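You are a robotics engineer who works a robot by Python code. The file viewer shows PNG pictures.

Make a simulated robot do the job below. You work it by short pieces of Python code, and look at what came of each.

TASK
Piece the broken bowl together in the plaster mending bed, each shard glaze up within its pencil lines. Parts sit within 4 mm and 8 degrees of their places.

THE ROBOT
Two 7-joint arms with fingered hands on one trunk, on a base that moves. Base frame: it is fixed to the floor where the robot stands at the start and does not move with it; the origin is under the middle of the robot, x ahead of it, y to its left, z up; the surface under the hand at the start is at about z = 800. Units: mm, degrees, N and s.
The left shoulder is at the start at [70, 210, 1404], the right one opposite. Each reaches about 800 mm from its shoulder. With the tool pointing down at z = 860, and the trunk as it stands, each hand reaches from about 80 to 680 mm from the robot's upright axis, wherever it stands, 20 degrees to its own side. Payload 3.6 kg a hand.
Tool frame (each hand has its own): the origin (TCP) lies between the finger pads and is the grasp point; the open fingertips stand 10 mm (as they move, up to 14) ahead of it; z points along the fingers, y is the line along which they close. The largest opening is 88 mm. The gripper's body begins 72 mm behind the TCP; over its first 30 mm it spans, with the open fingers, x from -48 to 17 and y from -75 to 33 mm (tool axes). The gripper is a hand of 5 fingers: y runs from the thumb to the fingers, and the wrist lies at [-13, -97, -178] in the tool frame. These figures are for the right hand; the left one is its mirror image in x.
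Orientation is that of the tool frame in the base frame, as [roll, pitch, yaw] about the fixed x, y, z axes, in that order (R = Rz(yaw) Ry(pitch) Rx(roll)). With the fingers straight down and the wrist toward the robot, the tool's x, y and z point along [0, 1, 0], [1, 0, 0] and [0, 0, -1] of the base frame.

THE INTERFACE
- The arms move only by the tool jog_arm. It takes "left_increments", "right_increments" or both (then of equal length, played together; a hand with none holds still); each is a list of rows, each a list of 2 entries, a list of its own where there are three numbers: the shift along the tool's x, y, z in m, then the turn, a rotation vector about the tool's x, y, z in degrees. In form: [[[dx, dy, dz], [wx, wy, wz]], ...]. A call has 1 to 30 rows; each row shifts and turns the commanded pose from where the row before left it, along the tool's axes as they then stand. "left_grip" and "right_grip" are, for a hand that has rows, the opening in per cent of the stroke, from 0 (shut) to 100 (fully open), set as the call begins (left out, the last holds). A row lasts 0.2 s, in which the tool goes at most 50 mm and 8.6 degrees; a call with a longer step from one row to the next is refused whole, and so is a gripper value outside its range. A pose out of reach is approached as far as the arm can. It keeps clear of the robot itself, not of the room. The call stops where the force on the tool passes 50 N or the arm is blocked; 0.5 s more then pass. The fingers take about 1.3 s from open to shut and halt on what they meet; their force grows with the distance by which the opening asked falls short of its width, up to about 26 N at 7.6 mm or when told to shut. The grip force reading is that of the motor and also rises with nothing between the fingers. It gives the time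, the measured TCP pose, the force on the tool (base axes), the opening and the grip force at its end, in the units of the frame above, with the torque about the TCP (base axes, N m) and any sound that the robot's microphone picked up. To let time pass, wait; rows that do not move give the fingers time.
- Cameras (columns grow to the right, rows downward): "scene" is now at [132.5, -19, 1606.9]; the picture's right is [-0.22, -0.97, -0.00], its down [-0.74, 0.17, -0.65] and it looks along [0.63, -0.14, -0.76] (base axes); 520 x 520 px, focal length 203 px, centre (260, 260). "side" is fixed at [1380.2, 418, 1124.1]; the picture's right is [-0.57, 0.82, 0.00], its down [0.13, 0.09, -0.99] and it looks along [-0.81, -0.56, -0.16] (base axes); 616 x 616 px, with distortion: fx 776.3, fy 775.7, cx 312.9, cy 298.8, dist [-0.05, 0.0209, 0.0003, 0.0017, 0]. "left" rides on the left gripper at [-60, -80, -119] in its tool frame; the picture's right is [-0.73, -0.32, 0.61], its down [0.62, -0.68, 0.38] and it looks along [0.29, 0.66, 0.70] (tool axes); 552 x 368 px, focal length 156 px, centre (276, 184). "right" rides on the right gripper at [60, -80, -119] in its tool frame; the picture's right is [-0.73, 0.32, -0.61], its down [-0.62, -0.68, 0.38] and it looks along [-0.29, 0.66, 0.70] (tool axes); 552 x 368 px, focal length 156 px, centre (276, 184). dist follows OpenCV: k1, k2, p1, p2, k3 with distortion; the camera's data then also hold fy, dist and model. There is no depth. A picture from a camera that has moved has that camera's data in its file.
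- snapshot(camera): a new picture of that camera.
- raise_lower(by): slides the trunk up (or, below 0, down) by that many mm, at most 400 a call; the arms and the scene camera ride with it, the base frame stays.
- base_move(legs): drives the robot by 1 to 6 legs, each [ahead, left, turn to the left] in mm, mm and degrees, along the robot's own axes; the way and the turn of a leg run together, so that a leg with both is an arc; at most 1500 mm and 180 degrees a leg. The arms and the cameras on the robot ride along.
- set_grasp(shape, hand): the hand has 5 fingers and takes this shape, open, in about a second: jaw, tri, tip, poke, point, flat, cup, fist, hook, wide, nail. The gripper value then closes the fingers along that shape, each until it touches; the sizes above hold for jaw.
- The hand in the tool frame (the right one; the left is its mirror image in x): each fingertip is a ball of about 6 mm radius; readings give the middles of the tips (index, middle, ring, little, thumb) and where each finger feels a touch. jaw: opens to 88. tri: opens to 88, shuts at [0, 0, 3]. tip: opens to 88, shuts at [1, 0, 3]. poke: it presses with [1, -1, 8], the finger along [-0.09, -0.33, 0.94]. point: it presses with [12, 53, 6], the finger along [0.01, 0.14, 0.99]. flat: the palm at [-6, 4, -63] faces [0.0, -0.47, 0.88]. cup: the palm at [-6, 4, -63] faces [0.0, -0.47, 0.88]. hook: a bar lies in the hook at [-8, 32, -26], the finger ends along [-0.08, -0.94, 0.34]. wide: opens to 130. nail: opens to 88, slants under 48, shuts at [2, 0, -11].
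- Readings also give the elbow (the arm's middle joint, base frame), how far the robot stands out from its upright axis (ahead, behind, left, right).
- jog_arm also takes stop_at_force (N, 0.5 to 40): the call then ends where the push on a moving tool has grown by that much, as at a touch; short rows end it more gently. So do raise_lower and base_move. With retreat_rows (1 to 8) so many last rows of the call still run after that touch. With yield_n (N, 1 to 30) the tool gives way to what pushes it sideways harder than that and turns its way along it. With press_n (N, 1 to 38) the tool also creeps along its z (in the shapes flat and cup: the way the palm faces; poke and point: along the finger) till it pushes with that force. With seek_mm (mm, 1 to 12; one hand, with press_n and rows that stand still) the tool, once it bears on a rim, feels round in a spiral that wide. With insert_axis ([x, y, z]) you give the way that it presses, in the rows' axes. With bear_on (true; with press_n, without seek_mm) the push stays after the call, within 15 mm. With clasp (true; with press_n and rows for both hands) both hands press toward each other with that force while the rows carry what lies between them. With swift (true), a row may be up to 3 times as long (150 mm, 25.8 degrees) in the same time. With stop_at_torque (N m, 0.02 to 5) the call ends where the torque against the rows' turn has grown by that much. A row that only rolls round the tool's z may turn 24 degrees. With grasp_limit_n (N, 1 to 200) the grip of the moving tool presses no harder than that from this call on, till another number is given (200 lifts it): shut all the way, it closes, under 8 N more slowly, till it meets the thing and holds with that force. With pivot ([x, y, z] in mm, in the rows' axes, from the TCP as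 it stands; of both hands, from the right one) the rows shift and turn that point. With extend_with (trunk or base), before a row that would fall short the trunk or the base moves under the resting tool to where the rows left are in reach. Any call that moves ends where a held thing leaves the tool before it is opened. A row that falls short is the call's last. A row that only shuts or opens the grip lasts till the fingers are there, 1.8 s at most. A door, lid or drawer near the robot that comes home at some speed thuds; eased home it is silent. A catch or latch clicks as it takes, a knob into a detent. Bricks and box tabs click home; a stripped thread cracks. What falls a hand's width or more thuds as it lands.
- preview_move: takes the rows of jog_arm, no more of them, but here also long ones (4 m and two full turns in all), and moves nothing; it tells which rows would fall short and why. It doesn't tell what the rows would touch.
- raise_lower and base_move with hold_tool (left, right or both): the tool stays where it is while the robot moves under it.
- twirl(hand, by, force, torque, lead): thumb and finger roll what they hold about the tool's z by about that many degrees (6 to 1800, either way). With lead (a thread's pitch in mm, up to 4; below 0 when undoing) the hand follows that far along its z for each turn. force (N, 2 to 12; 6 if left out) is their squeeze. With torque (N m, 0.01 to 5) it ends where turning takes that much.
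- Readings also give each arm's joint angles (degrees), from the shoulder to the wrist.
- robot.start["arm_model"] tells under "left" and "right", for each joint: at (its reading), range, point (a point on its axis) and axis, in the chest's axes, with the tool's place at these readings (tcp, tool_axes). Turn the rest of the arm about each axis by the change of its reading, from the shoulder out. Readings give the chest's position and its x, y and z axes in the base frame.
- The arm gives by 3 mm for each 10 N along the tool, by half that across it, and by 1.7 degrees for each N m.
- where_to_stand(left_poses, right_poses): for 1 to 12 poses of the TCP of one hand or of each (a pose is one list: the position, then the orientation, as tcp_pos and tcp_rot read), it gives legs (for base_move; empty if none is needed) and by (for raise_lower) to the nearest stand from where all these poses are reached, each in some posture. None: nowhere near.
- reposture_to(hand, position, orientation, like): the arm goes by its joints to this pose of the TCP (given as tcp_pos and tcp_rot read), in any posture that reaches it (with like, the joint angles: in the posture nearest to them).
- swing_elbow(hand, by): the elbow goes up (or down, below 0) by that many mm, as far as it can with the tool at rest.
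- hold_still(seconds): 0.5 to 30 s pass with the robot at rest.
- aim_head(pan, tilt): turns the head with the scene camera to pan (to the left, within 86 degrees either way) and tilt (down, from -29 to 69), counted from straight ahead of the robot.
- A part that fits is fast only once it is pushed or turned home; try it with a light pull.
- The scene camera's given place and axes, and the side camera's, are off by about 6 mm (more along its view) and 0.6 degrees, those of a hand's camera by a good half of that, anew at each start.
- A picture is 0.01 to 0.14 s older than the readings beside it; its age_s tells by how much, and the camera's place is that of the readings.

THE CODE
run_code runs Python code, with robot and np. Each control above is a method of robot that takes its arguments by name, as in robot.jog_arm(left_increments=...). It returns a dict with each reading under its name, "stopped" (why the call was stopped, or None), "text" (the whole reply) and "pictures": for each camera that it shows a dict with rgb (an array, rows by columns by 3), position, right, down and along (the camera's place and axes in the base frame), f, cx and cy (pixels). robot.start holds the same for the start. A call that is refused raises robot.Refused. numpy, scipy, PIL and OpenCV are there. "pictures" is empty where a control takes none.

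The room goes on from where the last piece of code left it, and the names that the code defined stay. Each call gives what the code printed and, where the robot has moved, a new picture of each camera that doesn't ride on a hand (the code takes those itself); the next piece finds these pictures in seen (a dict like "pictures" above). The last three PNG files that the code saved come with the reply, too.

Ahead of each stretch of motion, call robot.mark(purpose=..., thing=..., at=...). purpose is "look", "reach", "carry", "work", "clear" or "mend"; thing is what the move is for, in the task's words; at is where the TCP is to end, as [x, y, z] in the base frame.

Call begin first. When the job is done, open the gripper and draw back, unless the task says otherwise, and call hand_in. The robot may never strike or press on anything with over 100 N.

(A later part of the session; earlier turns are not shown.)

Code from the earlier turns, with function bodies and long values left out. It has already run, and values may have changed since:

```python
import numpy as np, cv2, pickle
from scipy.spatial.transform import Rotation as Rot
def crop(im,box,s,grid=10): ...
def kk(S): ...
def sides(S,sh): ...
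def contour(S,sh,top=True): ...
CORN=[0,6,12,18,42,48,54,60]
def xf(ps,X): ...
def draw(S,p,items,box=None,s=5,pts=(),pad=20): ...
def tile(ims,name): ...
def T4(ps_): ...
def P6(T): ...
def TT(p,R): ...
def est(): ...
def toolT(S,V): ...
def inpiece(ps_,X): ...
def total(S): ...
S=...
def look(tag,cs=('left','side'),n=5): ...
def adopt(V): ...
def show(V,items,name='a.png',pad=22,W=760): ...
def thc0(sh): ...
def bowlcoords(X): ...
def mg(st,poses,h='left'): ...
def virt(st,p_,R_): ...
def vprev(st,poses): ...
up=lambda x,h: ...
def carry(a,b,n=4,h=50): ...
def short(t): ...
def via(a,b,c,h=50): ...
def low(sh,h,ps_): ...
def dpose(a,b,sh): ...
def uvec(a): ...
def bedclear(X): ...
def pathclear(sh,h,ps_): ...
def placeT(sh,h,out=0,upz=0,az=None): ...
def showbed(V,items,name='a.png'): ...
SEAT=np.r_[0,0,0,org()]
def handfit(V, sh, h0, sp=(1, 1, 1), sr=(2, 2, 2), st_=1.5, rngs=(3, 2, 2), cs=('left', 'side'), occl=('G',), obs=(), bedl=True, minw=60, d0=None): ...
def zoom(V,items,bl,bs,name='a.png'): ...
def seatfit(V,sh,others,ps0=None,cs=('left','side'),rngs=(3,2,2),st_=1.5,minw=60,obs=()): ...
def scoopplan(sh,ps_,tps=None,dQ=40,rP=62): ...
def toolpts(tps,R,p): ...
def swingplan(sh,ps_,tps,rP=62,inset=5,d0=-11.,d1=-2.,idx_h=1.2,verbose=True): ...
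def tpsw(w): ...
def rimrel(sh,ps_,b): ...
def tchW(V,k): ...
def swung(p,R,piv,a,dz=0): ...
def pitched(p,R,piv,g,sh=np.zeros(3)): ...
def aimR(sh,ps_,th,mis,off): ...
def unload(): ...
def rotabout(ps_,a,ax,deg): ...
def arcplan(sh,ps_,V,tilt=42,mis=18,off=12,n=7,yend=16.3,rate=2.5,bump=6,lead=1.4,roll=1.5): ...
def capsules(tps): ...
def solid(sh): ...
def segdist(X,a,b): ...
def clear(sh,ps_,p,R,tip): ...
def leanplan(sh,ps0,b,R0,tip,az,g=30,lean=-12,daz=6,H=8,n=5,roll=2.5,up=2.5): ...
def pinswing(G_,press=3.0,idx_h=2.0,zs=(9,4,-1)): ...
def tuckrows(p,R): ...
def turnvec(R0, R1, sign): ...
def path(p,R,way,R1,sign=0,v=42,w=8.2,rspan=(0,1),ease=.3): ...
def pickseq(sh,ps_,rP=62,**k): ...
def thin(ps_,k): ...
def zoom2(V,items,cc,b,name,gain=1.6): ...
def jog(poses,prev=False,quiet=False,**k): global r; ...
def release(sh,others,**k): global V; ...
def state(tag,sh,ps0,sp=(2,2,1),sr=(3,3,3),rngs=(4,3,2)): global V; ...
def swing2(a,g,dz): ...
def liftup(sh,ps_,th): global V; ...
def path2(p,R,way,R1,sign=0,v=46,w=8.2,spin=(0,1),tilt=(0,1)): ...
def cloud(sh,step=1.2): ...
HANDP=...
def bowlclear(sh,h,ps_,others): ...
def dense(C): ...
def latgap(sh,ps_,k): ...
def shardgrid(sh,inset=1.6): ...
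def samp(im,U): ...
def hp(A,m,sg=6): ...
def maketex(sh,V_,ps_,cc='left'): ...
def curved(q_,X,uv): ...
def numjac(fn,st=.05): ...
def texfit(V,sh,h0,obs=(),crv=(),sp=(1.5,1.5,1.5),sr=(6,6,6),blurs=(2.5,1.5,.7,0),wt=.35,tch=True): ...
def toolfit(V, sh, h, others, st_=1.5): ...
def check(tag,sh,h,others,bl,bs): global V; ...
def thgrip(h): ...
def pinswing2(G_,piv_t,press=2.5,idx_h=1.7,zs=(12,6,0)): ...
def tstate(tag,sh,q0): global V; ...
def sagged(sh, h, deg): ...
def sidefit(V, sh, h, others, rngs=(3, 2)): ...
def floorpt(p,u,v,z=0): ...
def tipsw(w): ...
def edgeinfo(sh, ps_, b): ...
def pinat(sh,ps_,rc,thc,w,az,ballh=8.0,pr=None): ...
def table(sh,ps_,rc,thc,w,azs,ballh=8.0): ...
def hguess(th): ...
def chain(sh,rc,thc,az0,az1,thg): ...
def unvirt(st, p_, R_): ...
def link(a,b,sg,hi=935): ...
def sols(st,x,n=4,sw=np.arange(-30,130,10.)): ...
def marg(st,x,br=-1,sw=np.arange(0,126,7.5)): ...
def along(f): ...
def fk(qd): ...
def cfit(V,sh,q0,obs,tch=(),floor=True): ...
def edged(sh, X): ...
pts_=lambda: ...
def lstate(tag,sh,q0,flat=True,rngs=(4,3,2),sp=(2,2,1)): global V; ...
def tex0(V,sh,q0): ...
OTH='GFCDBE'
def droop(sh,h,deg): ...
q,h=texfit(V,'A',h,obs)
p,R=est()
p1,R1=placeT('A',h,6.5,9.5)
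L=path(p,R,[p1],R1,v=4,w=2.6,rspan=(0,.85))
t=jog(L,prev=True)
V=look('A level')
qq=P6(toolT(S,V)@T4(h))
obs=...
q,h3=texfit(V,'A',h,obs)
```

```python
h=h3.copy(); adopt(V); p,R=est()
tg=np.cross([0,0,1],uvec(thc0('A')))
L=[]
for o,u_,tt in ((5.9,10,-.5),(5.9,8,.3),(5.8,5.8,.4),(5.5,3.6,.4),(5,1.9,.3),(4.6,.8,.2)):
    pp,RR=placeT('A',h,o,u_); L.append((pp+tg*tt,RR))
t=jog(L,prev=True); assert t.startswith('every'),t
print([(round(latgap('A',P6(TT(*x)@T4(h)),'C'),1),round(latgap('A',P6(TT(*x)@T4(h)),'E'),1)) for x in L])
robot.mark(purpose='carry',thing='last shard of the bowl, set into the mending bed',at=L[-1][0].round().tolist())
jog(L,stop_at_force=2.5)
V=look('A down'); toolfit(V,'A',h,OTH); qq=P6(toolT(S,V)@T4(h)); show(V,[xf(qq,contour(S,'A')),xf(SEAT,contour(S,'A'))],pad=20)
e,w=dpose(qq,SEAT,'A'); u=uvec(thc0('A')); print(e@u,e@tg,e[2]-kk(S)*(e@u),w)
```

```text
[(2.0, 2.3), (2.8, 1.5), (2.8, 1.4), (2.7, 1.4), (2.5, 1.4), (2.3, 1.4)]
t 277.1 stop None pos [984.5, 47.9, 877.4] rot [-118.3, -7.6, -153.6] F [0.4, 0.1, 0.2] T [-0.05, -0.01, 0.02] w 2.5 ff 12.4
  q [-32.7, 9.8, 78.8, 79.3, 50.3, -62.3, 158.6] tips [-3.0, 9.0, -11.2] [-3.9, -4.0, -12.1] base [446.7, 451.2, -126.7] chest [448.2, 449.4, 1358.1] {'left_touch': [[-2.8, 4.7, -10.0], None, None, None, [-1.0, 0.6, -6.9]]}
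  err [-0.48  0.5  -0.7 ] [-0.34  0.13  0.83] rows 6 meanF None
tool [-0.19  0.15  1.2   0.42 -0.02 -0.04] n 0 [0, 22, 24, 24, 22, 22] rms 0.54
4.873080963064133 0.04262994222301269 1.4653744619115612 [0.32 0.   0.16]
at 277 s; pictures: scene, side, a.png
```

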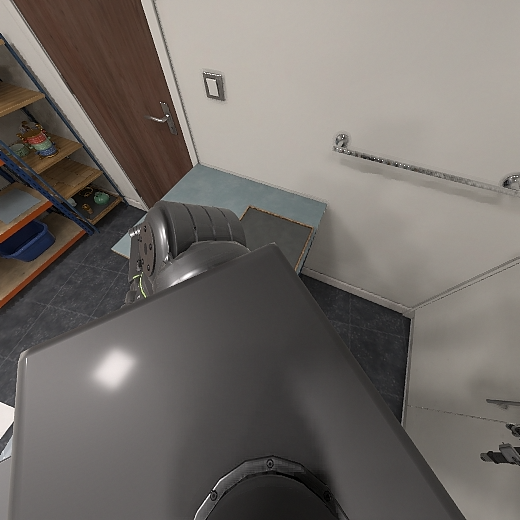

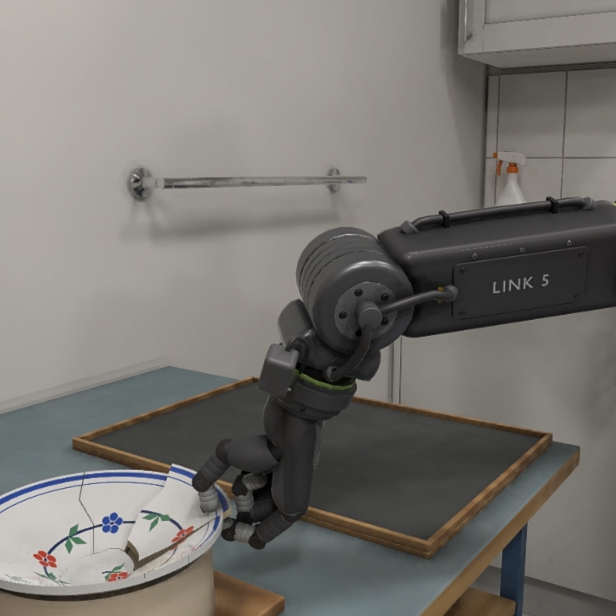

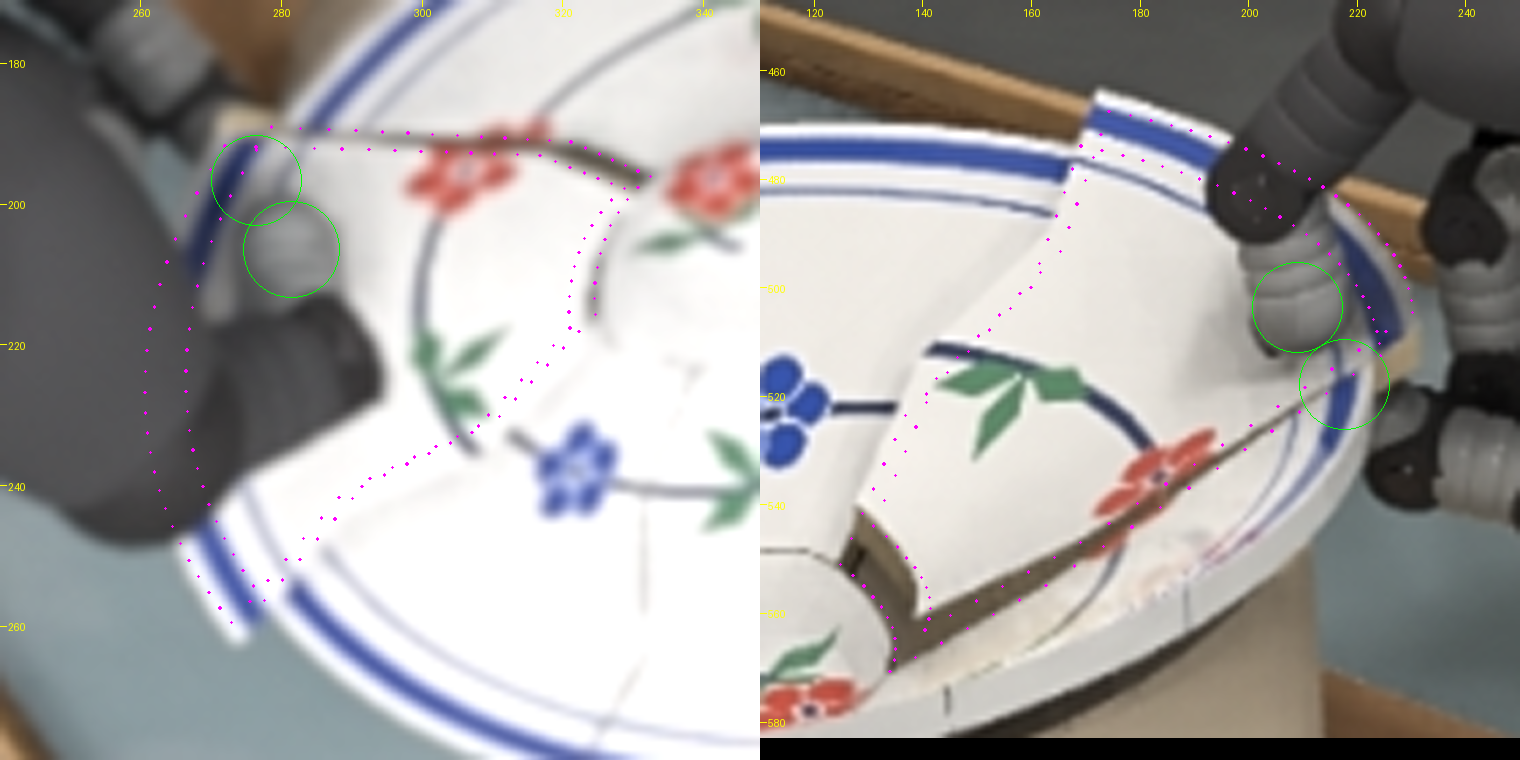

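```python
obs=[('left','Lr',(274,263)),('left','Rr',(272,190.5)),('side','Lr',(172,463.2)),('side','Li',(128,540)),('side','Ri',(139,560.5)),('side','Rr',(229,505.5))]
q,h4=texfit(V,'A',h,obs)
print('gapC %.1f gapE %.1f'%(latgap('A',q,'C'),latgap('A',q,'E')))
Cb=xf(q,contour(S,'A',False)); b=S['bed']; rr=np.hypot(Cb[:,0]-b[0],Cb[:,1]-b[1])
Bc=bowlcoords(inpiece(SEAT,Cb)); print(Bc[CORN][:,:3].round(1)); print(bowlcoords(contour(S,'A',False))[CORN][:,:3].round(1))
print(Bc[:,2].round(1))
p=dict(V['side']); tile([draw(S,dict(p,rgb=p['rgb']*1.0),[xf(q,contour(S,'A')),xf(q,contour(S,'A',False))],(110,450,240,580),6.5),crop(np.clip((p['rgb'].astype(float)-120)*2.6,0,255),(110,450,240,580),6.5)],'a.png')
p=dict(V['left']); tile([draw(S,dict(p,rgb=p['rgb']*1.0),[xf(q,contour(S,'A')),xf(S['bE'],contour(S,'E'))],(255,175,345,275),8),crop(np.clip((p['rgb'].astype(float)-160)*3,0,255),(255,175,345,275),8)],'b.png')
```

```text
texfit inhand [-0.23 -0.13 -0.36  3.63 -0.42 -1.97] rms 0.46 obs [array([ 0.2, -0.1]), array([-0.8, -0.1]), array([ 0.4, -0.1]), array([ 0.5, -0.2]), array([-0.1,  0.2]), array([2.6, 0.4])] touch [[141.3, 12.8, 0.5], [144.1, 14.7, 4.0]]
  to seat: radial 3.9 tang -0.1 over-surface 4.1 turn [-3.44 -0.11  1.93]
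gapC 2.0 gapE 1.8
[[131.2  69.3   4. ]
 [127.4  44.7   2.7]
 [131.4  18.8   1.6]
 [133.5  -6.3   0.6]
 [189.2  -6.3   6.3]
 [184.7  17.8   5.7]
 [191.   41.7   6.1]
 [185.1  65.    5.5]]
[[127.3  75.6   0. ]
 [124.6  50.9   0. ]
 [129.5  25.    0. ]
 [132.    0.    0. ]
 [190.3   0.    0. ]
 [185.9  24.2   0. ]
 [192.9  48.    0. ]
 [187.7  71.5   0. ]]
[4.  3.8 3.6 3.4 3.2 2.9 2.7 2.5 2.4 2.2 2.  1.8 1.6 1.4 1.3 1.1 0.9 0.7 0.6 0.7 0.9 1.  1.2 1.4 1.6 1.8 2.  2.2 2.5 2.7 3.  3.2 3.5 3.7 4.  4.3 4.6 4.8 5.1
 5.4 5.7 6.  6.3 6.2 6.1 6.  5.9 5.8 5.7 5.7 5.8 5.9 5.9 6.  6.1 6.  5.9 5.8 5.7 5.6 5.5 5.3 5.  4.8 4.6 4.4 4.3 4.2 4.1 4. ]
at 277 s; pictures: a.png, b.png
```

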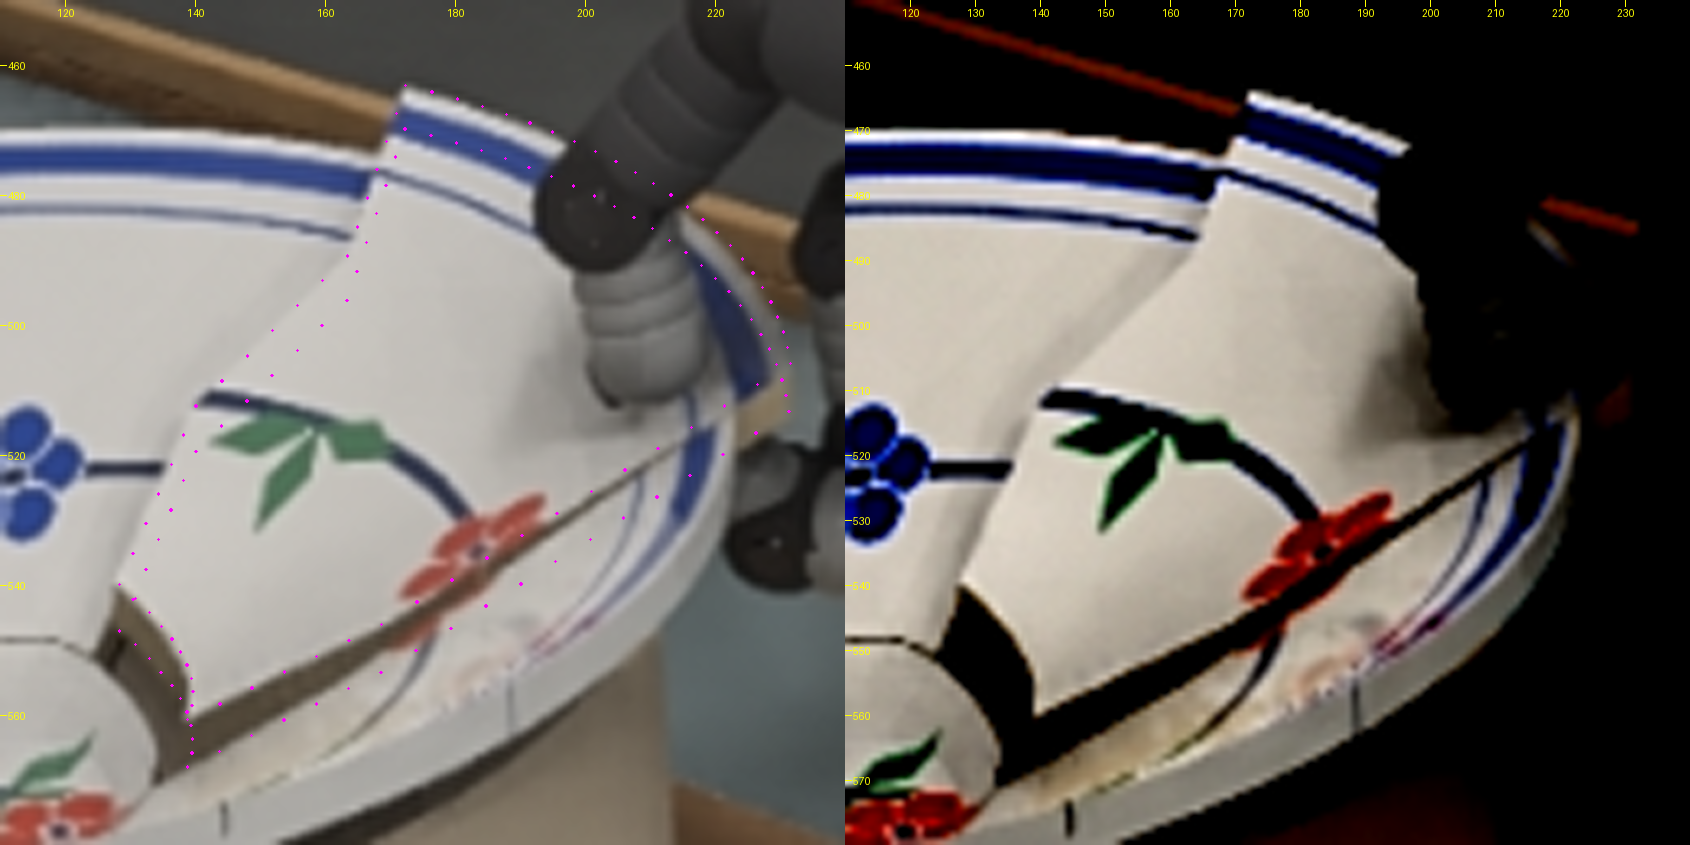

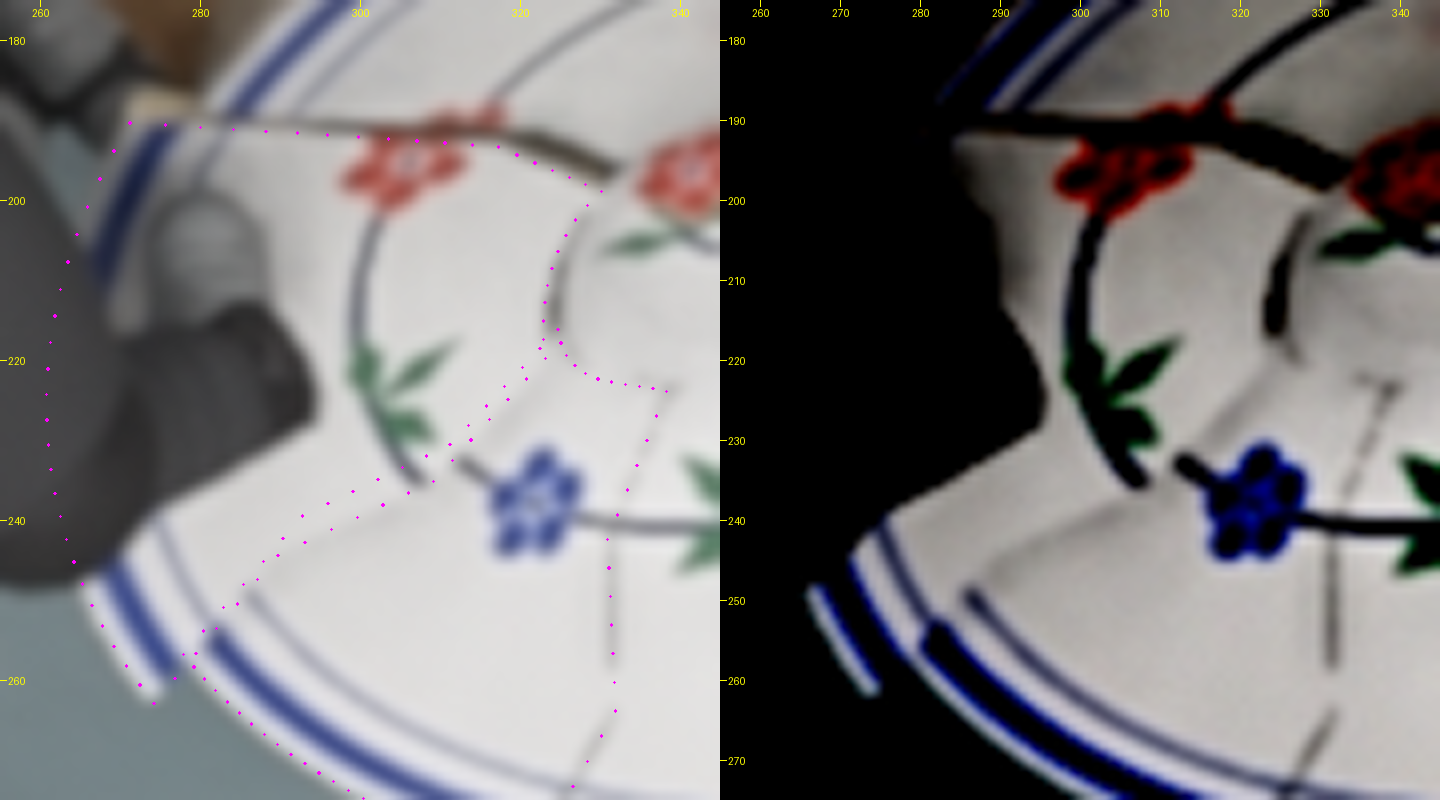

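```python
def wallgap(q):
    # lateral gap of A's side walls to C and E, in each neighbour's own bowl coordinates (+ = free), with the height of the tightest point
    Ct,Cb=contour(S,'A'),contour(S,'A',False); X=np.vstack([dense(xf(q,Cb*(1-f)+Ct*f)) for f in (0,.5,1)]); a=np.arctan(kk(S)); out=[]
    for k,side in (('C','L'),('E','R')):
        rl,tl,rr,tr=sides(S,k); B=bowlcoords(inpiece(S['b'+k],X)); rc=S['m'][0]-B[:,1]*np.cos(a); m=(B[:,1]>0)
        d=((B[:,0]-np.interp(rc,rl,tl)+180)%360-180) if side=='L' else -((B[:,0]-np.interp(rc,rr,tr)+180)%360-180)
        g=np.radians(d)*rc; g[~m]=99; i=g.argmin(); out+=[round(g[i],1),round(B[i,1]),round(B[i,2],1)]
    return out
print('now',wallgap(q)); print('seat',wallgap(SEAT))
for o in (0,2,4,5,6,8,10,12):
    for u_ in (0,2.5,5.7):
        print(o,u_,wallgap(P6(TT(*placeT('A',h,o,u_))@T4(h))),end=' | ')
    print()
```

```text
now [np.float64(1.6), 0, np.float64(6.2), np.float64(0.2), 24, np.float64(10.7)]
seat [np.float64(0.2), 0, np.float64(5.4), np.float64(0.0), 45, np.float64(4.9)]
0 0 [np.float64(0.2), 0, np.float64(5.4), np.float64(0.0), 45, np.float64(4.9)] | 0 2.5 [np.float64(0.1), 0, np.float64(7.5), np.float64(-0.4), 44, np.float64(7.0)] | 0 5.7 [np.float64(-0.2), 0, np.float64(10.2), np.float64(-0.9), 42, np.float64(9.7)] | 
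2 0 [np.float64(0.9), 0, np.float64(5.5), np.float64(0.4), 25, np.float64(5.0)] | 2 2.5 [np.float64(0.7), 0, np.float64(7.6), np.float64(0.1), 24, np.float64(7.1)] | 2 5.7 [np.float64(0.5), 0, np.float64(10.4), np.float64(-0.4), 25, np.float64(9.9)] | 
4 0 [np.float64(1.6), 0, np.float64(5.6), np.float64(0.8), 24, np.float64(5.1)] | 4 2.5 [np.float64(1.4), 0, np.float64(7.8), np.float64(0.5), 25, np.float64(7.3)] | 4 5.7 [np.float64(1.2), 0, np.float64(10.5), np.float64(-0.0), 24, np.float64(10.0)] | 
5 0 [np.float64(1.9), 0, np.float64(5.7), np.float64(1.0), 24, np.float64(5.2)] | 5 2.5 [np.float64(1.8), 0, np.float64(7.8), np.float64(0.7), 25, np.float64(7.3)] | 5 5.7 [np.float64(1.6), 0, np.float64(10.5), np.float64(0.2), 24, np.float64(10.1)] | 
6 0 [np.float64(2.2), 0, np.float64(5.7), np.float64(1.2), 24, np.float64(5.2)] | 6 2.5 [np.float64(2.1), 0, np.float64(7.9), np.float64(0.8), 24, np.float64(7.4)] | 6 5.7 [np.float64(1.9), 0, np.float64(10.6), np.float64(0.4), 24, np.float64(10.1)] | 
8 0 [np.float64(2.9), 0, np.float64(5.8), np.float64(1.6), 25, np.float64(5.4)] | 8 2.5 [np.float64(2.8), 0, np.float64(8.0), np.float64(1.2), 24, np.float64(7.5)] | 8 5.7 [np.float64(2.6), 0, np.float64(10.7), np.float64(0.8), 25, np.float64(10.3)] | 
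10 0 [np.float64(3.6), 0, np.float64(6.0), np.float64(1.9), 24, np.float64(5.5)] | 10 2.5 [np.float64(3.5), 0, np.float64(8.1), np.float64(1.6), 25, np.float64(7.6)] | 10 5.7 [np.float64(3.3), 0, np.float64(10.8), np.float64(1.2), 24, np.float64(10.4)] | 
12 0 [np.float64(4.2), 0, np.float64(6.1), np.float64(2.3), 24, np.float64(5.6)] | 12 2.5 [np.float64(4.1), 0, np.float64(8.2), np.float64(2.0), 24, np.float64(7.8)] | 12 5.7 [np.float64(4.0), 0, np.float64(10.9), np.float64(1.6), 24, np.float64(10.5)] |
at 277 s; pictures: none, as the robot has not moved
```

```python
adopt(V); p,R=est()
L=[]
for o,u_,tt in ((5.8,1.6,-.5),(7,1.7,-1.),(8,1.5,-1.2),(8.4,1.1,-1.2)):
    pp,RR=placeT('A',h,o,u_); L.append((pp+tg*tt,RR))
print(p,[x[0].round(1) for x in L]); print(wallgap(P6(TT(*L[-1])@T4(h))),bowlclear('A',h,L,OTH)[1])
t=jog(L,prev=True); assert t.startswith('every'),t
robot.mark(purpose='work',thing='last shard of the bowl, eased between its neighbours',at=L[-1][0].round().tolist())
jog(L,stop_at_force=2.5)
V=look('A eased'); toolfit(V,'A',h,OTH); qq=P6(toolT(S,V)@T4(h)); show(V,[xf(qq,contour(S,'A')),xf(SEAT,contour(S,'A'))],pad=20)
e,w=dpose(qq,SEAT,'A'); print(e@u,e@tg,e[2]-kk(S)*(e@u),w)
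```

```text
[984.73  47.6  879.03] [array([984.1,  48.5, 879.6]), array([983.2,  49.4, 880.5]), array([982.3,  49.9, 880.9]), array([981.9,  50.1, 880.8])]
[np.float64(1.8), 0, np.float64(6.5), np.float64(2.7), 25, np.float64(6.6)] [9. 9. 9. 9.]
t 278.2 stop None pos [982.2, 50.1, 879.3] rot [-117.9, -7.9, -153.7] F [0.3, -0.5, 0.0] T [-0.01, 0.02, 0.02] w 2.2 ff 11.9
  q [-32.7, 9.0, 79.0, 80.4, 50.5, -62.4, 158.6] tips [-4.2, 9.4, -10.6] [-3.7, -3.8, -12.0] base [446.7, 451.1, -126.7] chest [448.3, 449.2, 1358.1] {'left_touch': [[-3.4, 4.9, -8.6], None, None, None, [-2.1, -0.3, -8.8]]}
  err [ 0.27  0.03 -1.45] [-0.82  0.23  0.78] rows 4 meanF None
tool [-0.65 -0.57  0.24  0.22  0.05 -0.  ] n 0 [4, 22, 26, 24, 22, 24] rms 0.53
8.668563758808586 -0.22988811783044205 0.6633818078877418 [0.01 0.11 0.18]
at 278 s; pictures: scene, side, a.png
```

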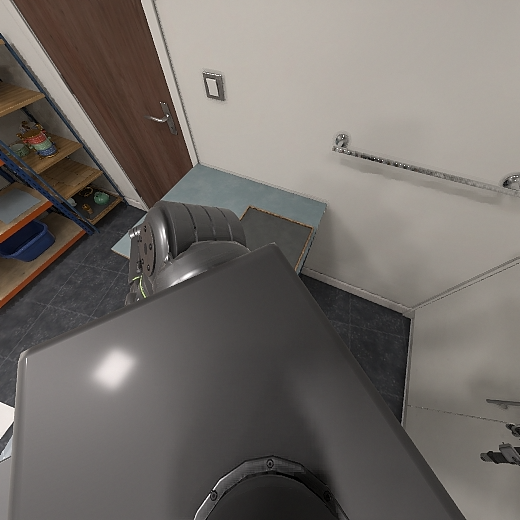

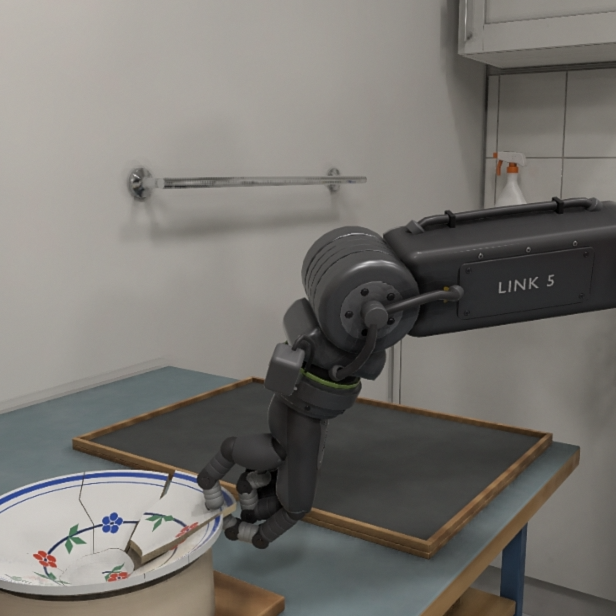

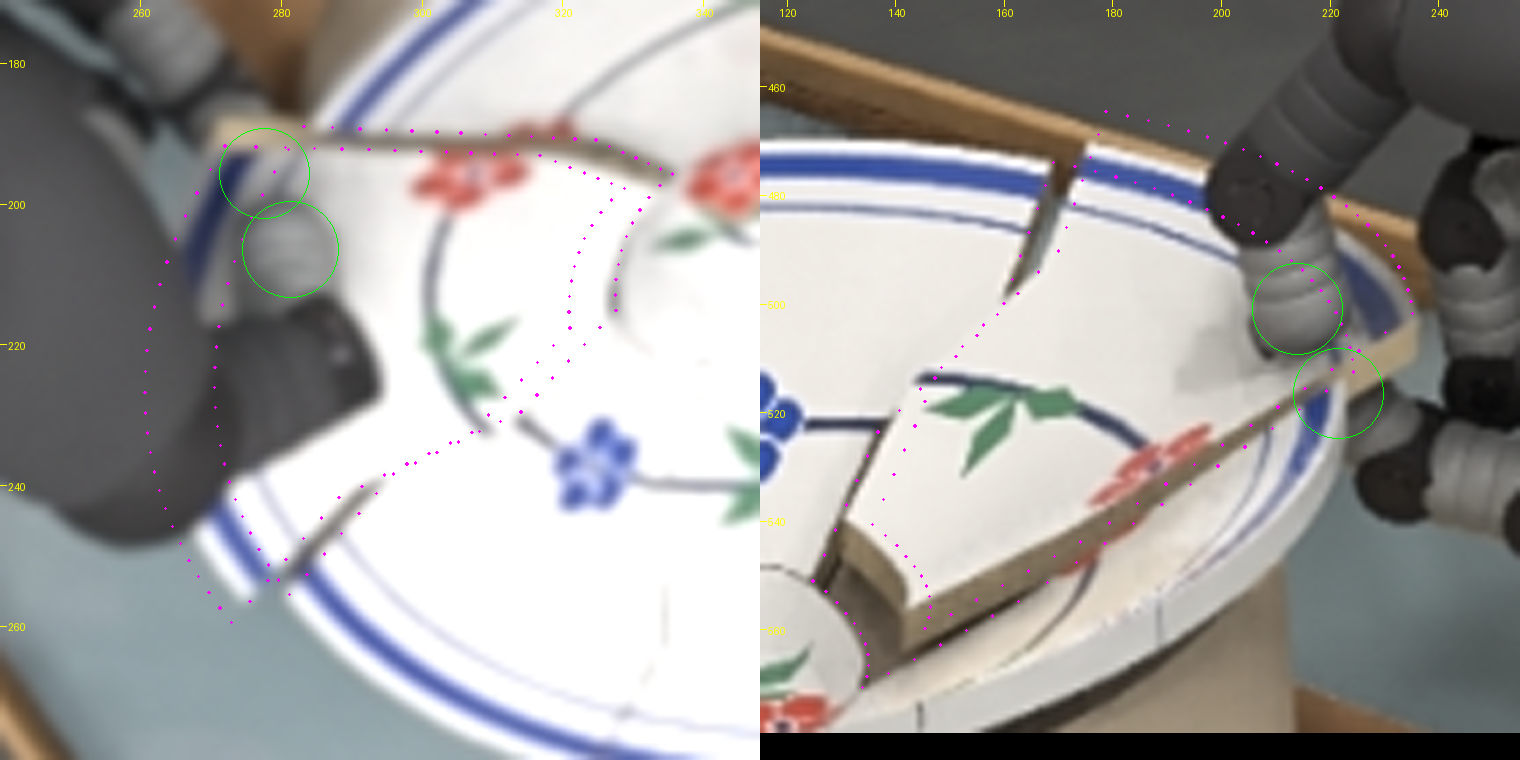

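```python
obs=[('left','Lr',(275.5,256.5)),('left','Rr',(271.5,191.5)),('side','Lr',(175.2,470)),('side','Li',(131,540)),('side','Lib',(128.8,546.5)),('side','Ri',(142,556.2)),('side','Rib',(141,564)),('side','Rr',(235.5,503))]
q,h5=texfit(V,'A',h,obs)
Bc=bowlcoords(inpiece(SEAT,xf(q,contour(S,'A',False)))); print(Bc[CORN][:,:3].round(1)); print(Bc[:,2].round(1)); print(wallgap(q))
print(edged('A',inpiece(q,pts_())).round(1))
show(V,[xf(q,contour(S,'A')),xf(q,contour(S,'A',False))],pad=20)
```

```text
texfit inhand [ 0.04  1.16  1.01  3.68 -4.71  4.85] rms 0.47 obs [array([-0.3, -0.1]), array([-1.2,  0.1]), array([1. , 0.2]), array([-0.1, -0.4]), array([1.7, 0.6]), array([-0.4,  0.5]), array([0.2, 0.6]), array([ 1. , -0.2])] touch [[141.2, 13.1, 1.5], [142.2, 12.5, 6.7]]
  to seat: radial 6.4 tang -0.9 over-surface 1.5 turn [-0.24 -7.25  2.45]
[[125.7  65.3   6.3]
 [126.3  40.6   4.4]
 [131.9  15.1   1.9]
 [134.9  -9.6  -0.6]
 [188.7  -5.2  -1.3]
 [183.5  18.6   1.3]
 [188.3  42.5   4.7]
 [179.2  65.3   7.1]]
[ 6.3  6.   5.7  5.4  5.1  4.8  4.4  4.   3.6  3.2  2.8  2.3  1.9  1.5  1.1  0.7  0.2 -0.2 -0.6 -0.9 -1.1 -1.4 -1.6 -1.8 -2.  -2.1 -2.3 -2.4 -2.5 -2.5 -2.6
 -2.6 -2.6 -2.6 -2.5 -2.5 -2.4 -2.3 -2.1 -2.  -1.8 -1.6 -1.3 -0.9 -0.5 -0.   0.4  0.8  1.3  1.8  2.4  2.9  3.5  4.1  4.7  5.1  5.5  5.9  6.3  6.7  7.1  6.9
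  6.7  6.5  6.3  6.2  6.2  6.1  6.1  6.2]
[np.float64(1.1), 37, np.float64(9.1), np.float64(2.0), 25, np.float64(7.1)]
[[139.8  11.5  -2.8  12.2]
 [141.2  13.1   1.5  14.1]
 [140.1  10.7  10.4  12.6]
 [142.2  12.5   6.7  15.4]]
at 278 s; pictures: a.png
```

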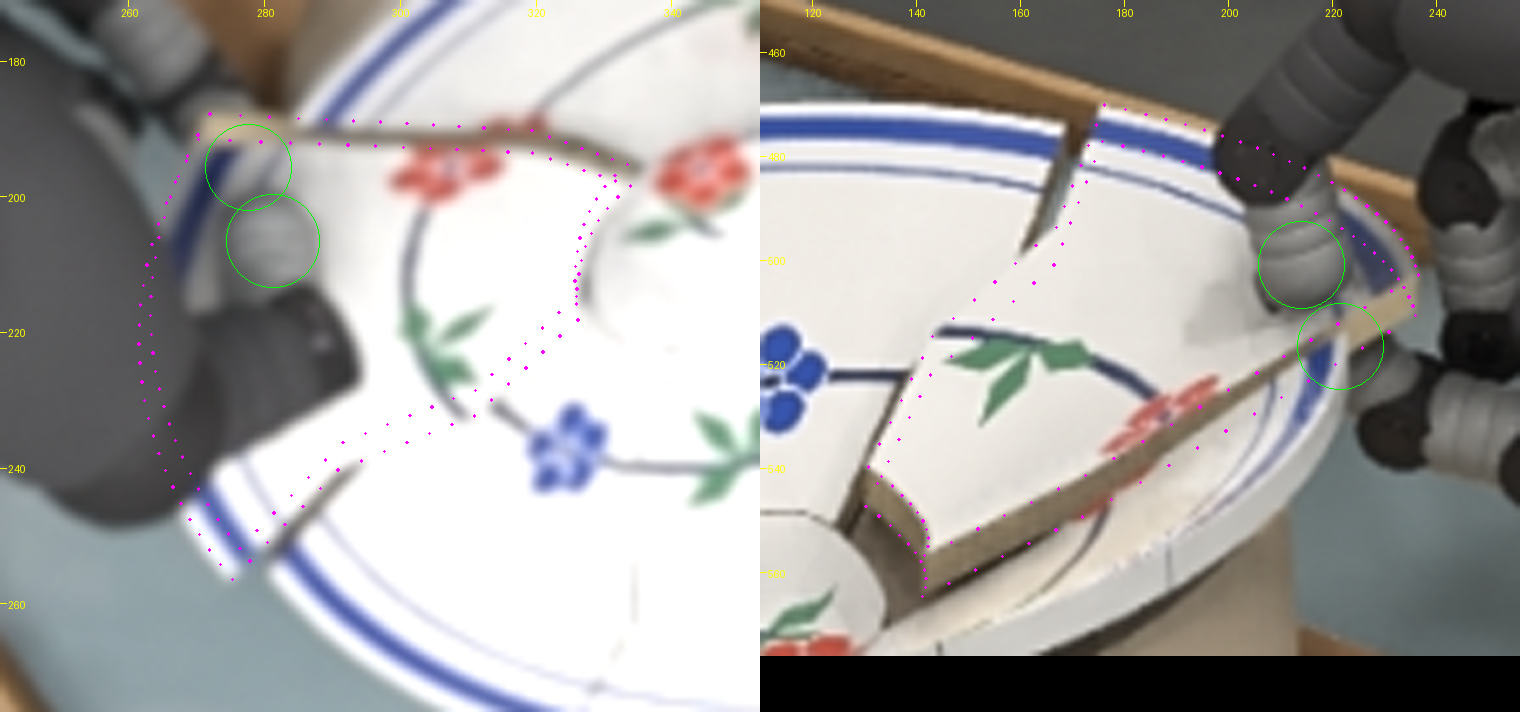

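```python
adopt(V); p,R=est(); a_=np.arctan(kk(S)); nn=-u*np.sin(a_)+np.array([0,0,np.cos(a_)]); ss=u*np.cos(a_)+np.array([0,0,np.sin(a_)])
e,w=dpose(q,SEAT,'A'); print('pitch %.1f spin %.1f roll %.1f'%(w@tg,w@nn,w@ss))
cp=np.array([-3,2,-10.]); c0=p+R@cp
def about(k1,k2,sh_):
    Rr=Rot.from_rotvec(np.radians(-tg*(w@tg)*k1-nn*(w@nn)*k2)).as_matrix(); return (c0+sh_-Rr@R@cp,Rr@R)
L=[about(.1,.35,nn*.3),about(.35,.75,nn*.6),about(.6,1,nn*.9-ss*.3),about(.75,1,nn*1.-ss*1.)]
for x in L:
    qx=P6(TT(*x)@T4(h5)); Bc=bowlcoords(inpiece(SEAT,xf(qx,contour(S,'A',False)))); print(x[0].round(1),wallgap(qx),Bc[CORN][:,2].round(1),bowlclear('A',h5,[x],OTH).ravel()[1])
print(jog(L,prev=True))
```

```text
pitch 6.9 spin 3.3 roll -0.7
[981.2  49.2 880.8] [np.float64(1.9), 38, np.float64(9.2), np.float64(1.7), 24, np.float64(7.1)] [ 6.2  4.5  2.1 -0.3 -1.   1.3  4.3  6.5] 10.0
[981.1  49.1 881. ] [np.float64(2.9), 25, np.float64(7.7), np.float64(1.4), 24, np.float64(6.7)] [ 5.1  3.8  2.   0.2 -0.5  1.   3.2  4.7] 10.0
[981.3  48.9 881.1] [np.float64(3.1), 0, np.float64(6.5), np.float64(1.1), 24, np.float64(6.2)] [ 3.7  3.   1.8  0.6 -0.1  0.8  2.2  3.1] 10.0
[981.8  48.7 880.7] [np.float64(2.8), 0, np.float64(6.5), np.float64(1.1), 24, np.float64(5.8)] [ 2.7  2.3  1.5  0.8 -0.   0.6  1.5  2.1] 10.0
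every row is in reach
left fingertips at the last pose, as now bent (base frame): [[980.0, 64.0, 875.0], [964.0, 86.0, 906.0], [952.0, 86.0, 913.0], [942.0, 85.0, 918.0], [984.0, 59.0, 887.0]]
at 278 s; pictures: scene, side
```

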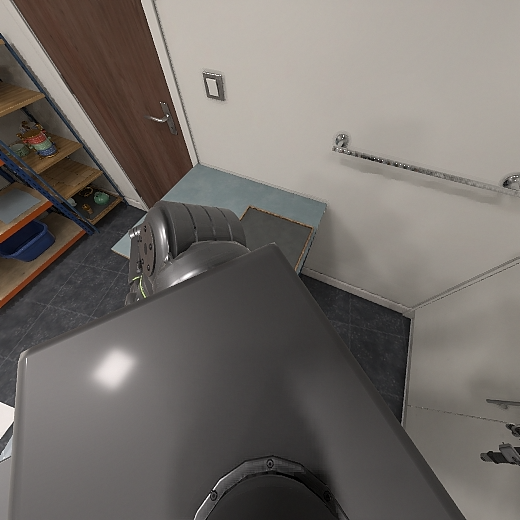

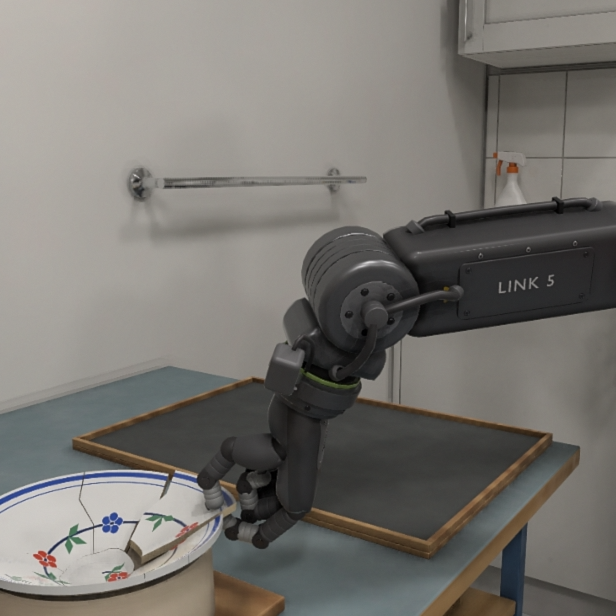

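```python
L=[about(.1,.3,nn*.3),about(.35,.65,nn*.6-tg*.1),about(.6,.85,nn*.9-ss*.3-tg*.2),about(.75,.85,nn*1.-ss*1.-tg*.3)]
print(wallgap(P6(TT(*L[-1])@T4(h5))))
robot.mark(purpose='work',thing='last shard of the bowl, eased between its neighbours',at=L[-1][0].round().tolist())
jog(L,stop_at_force=2.5)
V=look('A laid'); toolfit(V,'A',h5,OTH); qq=P6(toolT(S,V)@T4(h5)); show(V,[xf(qq,contour(S,'A'))],pad=20)
e,w=dpose(qq,SEAT,'A'); print(e@u,e@tg,e[2]-kk(S)*(e@u),w)
```

```text
[np.float64(2.5), 0, np.float64(6.4), np.float64(1.6), 25, np.float64(5.9)]
t 279.4 stop None pos [982.6, 50.1, 878.4] rot [-120.5, -12.6, -155.6] F [0.6, -0.3, -1.3] T [0.01, 0.04, 0.02] w 2.2 ff 12.6
  q [-33.8, 12.1, 80.0, 75.8, 56.7, -66.9, 154.8] tips [-3.9, 9.0, -9.8] [-3.7, -3.8, -12.0] base [446.7, 451.1, -126.7] chest [448.5, 449.1, 1358.1] {'left_touch': [[-2.5, 4.4, -9.2], None, None, None, [-1.9, 0.0, -8.6]]}
  err [ 0.59  1.08 -2.25] [-0.92  0.16  0.73] rows 4 meanF None
tool [ 0.    0.11  0.26  0.04 -0.02  0.13] n 0 [5, 23, 24, 23, 23, 25] rms 0.54
6.964422766190603 -0.4260131865757552 0.5418626784434322 [-0.01 -1.9   0.32]
at 279 s; pictures: scene, side, a.png
```

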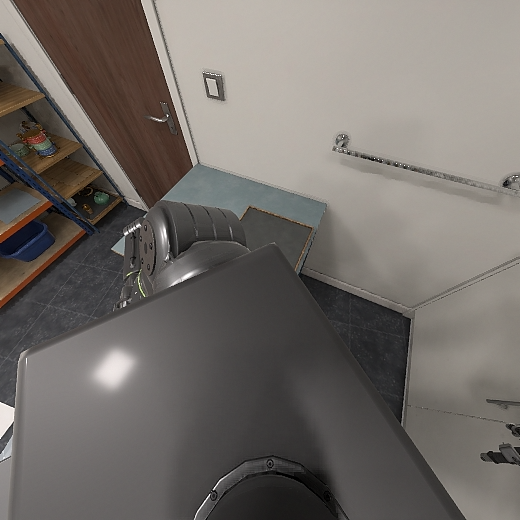

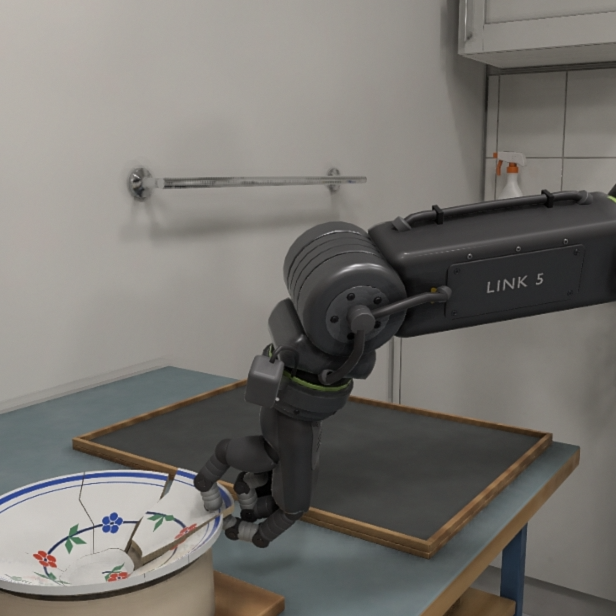

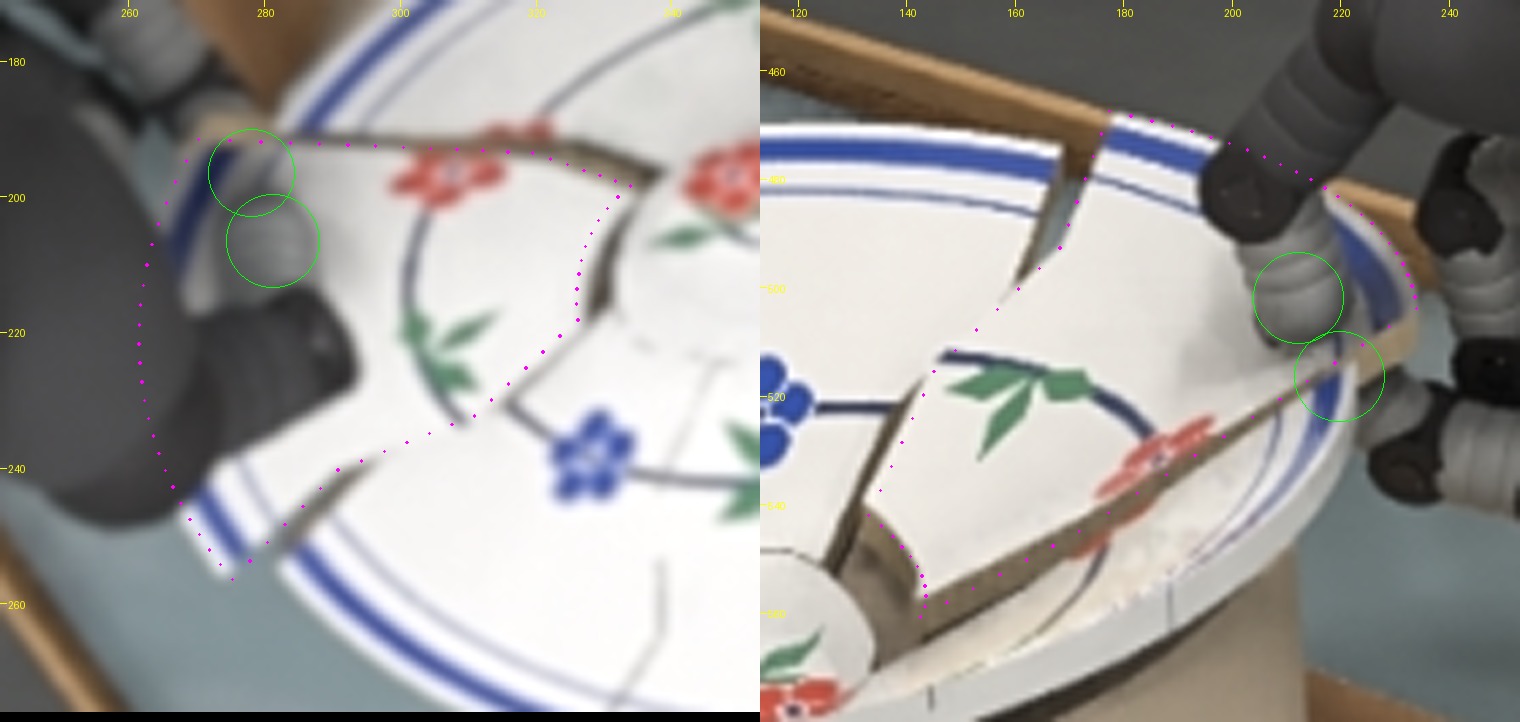

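```python
tile([crop(V['side']['rgb']*1.3,(115,505,195,585),11),crop(V['left']['rgb']*1.1,(280,175,360,255),11)],'b.png')
obs=[('left','Lr',(274.5,256.3)),('side','Lr',(177.8,467.5)),('side','Li',(132,540)),('side','Ri',(142,557.5)),('side','Rr',(233.8,504.5))]
q,h6=texfit(V,'A',h5,obs)
Bc=bowlcoords(inpiece(SEAT,xf(q,contour(S,'A',False)))); print(Bc[CORN][:,:3].round(1)); print(Bc[:,2].round(1)); print(wallgap(q))
e,w=dpose(q,SEAT,'A'); print('pitch %.1f spin %.1f roll %.1f'%(w@tg,w@nn,w@ss))
print(edged('A',inpiece(q,pts_())).round(1))
show(V,[xf(q,contour(S,'A')),xf(q,contour(S,'A',False))],pad=20)
```

```text
texfit inhand [ 0.31  0.08  0.18  1.08 -0.1   1.45] rms 0.43 obs [array([ 0. , -0.1]), array([0.4, 0. ]), array([ 0.1, -0.1]), array([-0.8,  1. ]), array([ 0.3, -0.6])] touch [[141.3, 12.0, 2.1], [142.1, 12.6, 6.4]]
  to seat: radial 6.9 tang -0.0 over-surface 0.9 turn [-0.59 -3.58 -0.09]
[[132.2  67.4   4.1]
 [128.3  42.8   3.1]
 [132.1  16.9   1.6]
 [134.1  -8.2   0.2]
 [188.   -7.6  -0.6]
 [183.4  16.4   0.7]
 [189.1  40.3   2.4]
 [182.8  63.6   3.6]]
[ 4.1  3.9  3.8  3.6  3.5  3.3  3.1  2.9  2.6  2.4  2.1  1.9  1.6  1.4  1.1  0.9  0.7  0.4  0.2 -0.  -0.2 -0.4 -0.5 -0.7 -0.8 -0.9 -1.  -1.1 -1.2 -1.2 -1.2
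 -1.3 -1.3 -1.3 -1.3 -1.2 -1.2 -1.1 -1.  -0.9 -0.8 -0.7 -0.6 -0.3 -0.1  0.1  0.3  0.5  0.7  1.   1.2  1.5  1.8  2.1  2.4  2.6  2.8  3.   3.2  3.4  3.6  3.5
  3.4  3.4  3.4  3.4  3.5  3.6  3.7  3.9]
[np.float64(2.8), 25, np.float64(7.2), np.float64(1.3), 25, np.float64(6.2)]
pitch 3.5 spin 0.3 roll -0.7
[[140.1  11.9  -2.5  12.6]
 [141.3  12.    2.1  14.3]
 [139.8  10.8  10.5  12.1]
 [142.1  12.6   6.4  15.3]]
at 279 s; pictures: b.png, a.png
```

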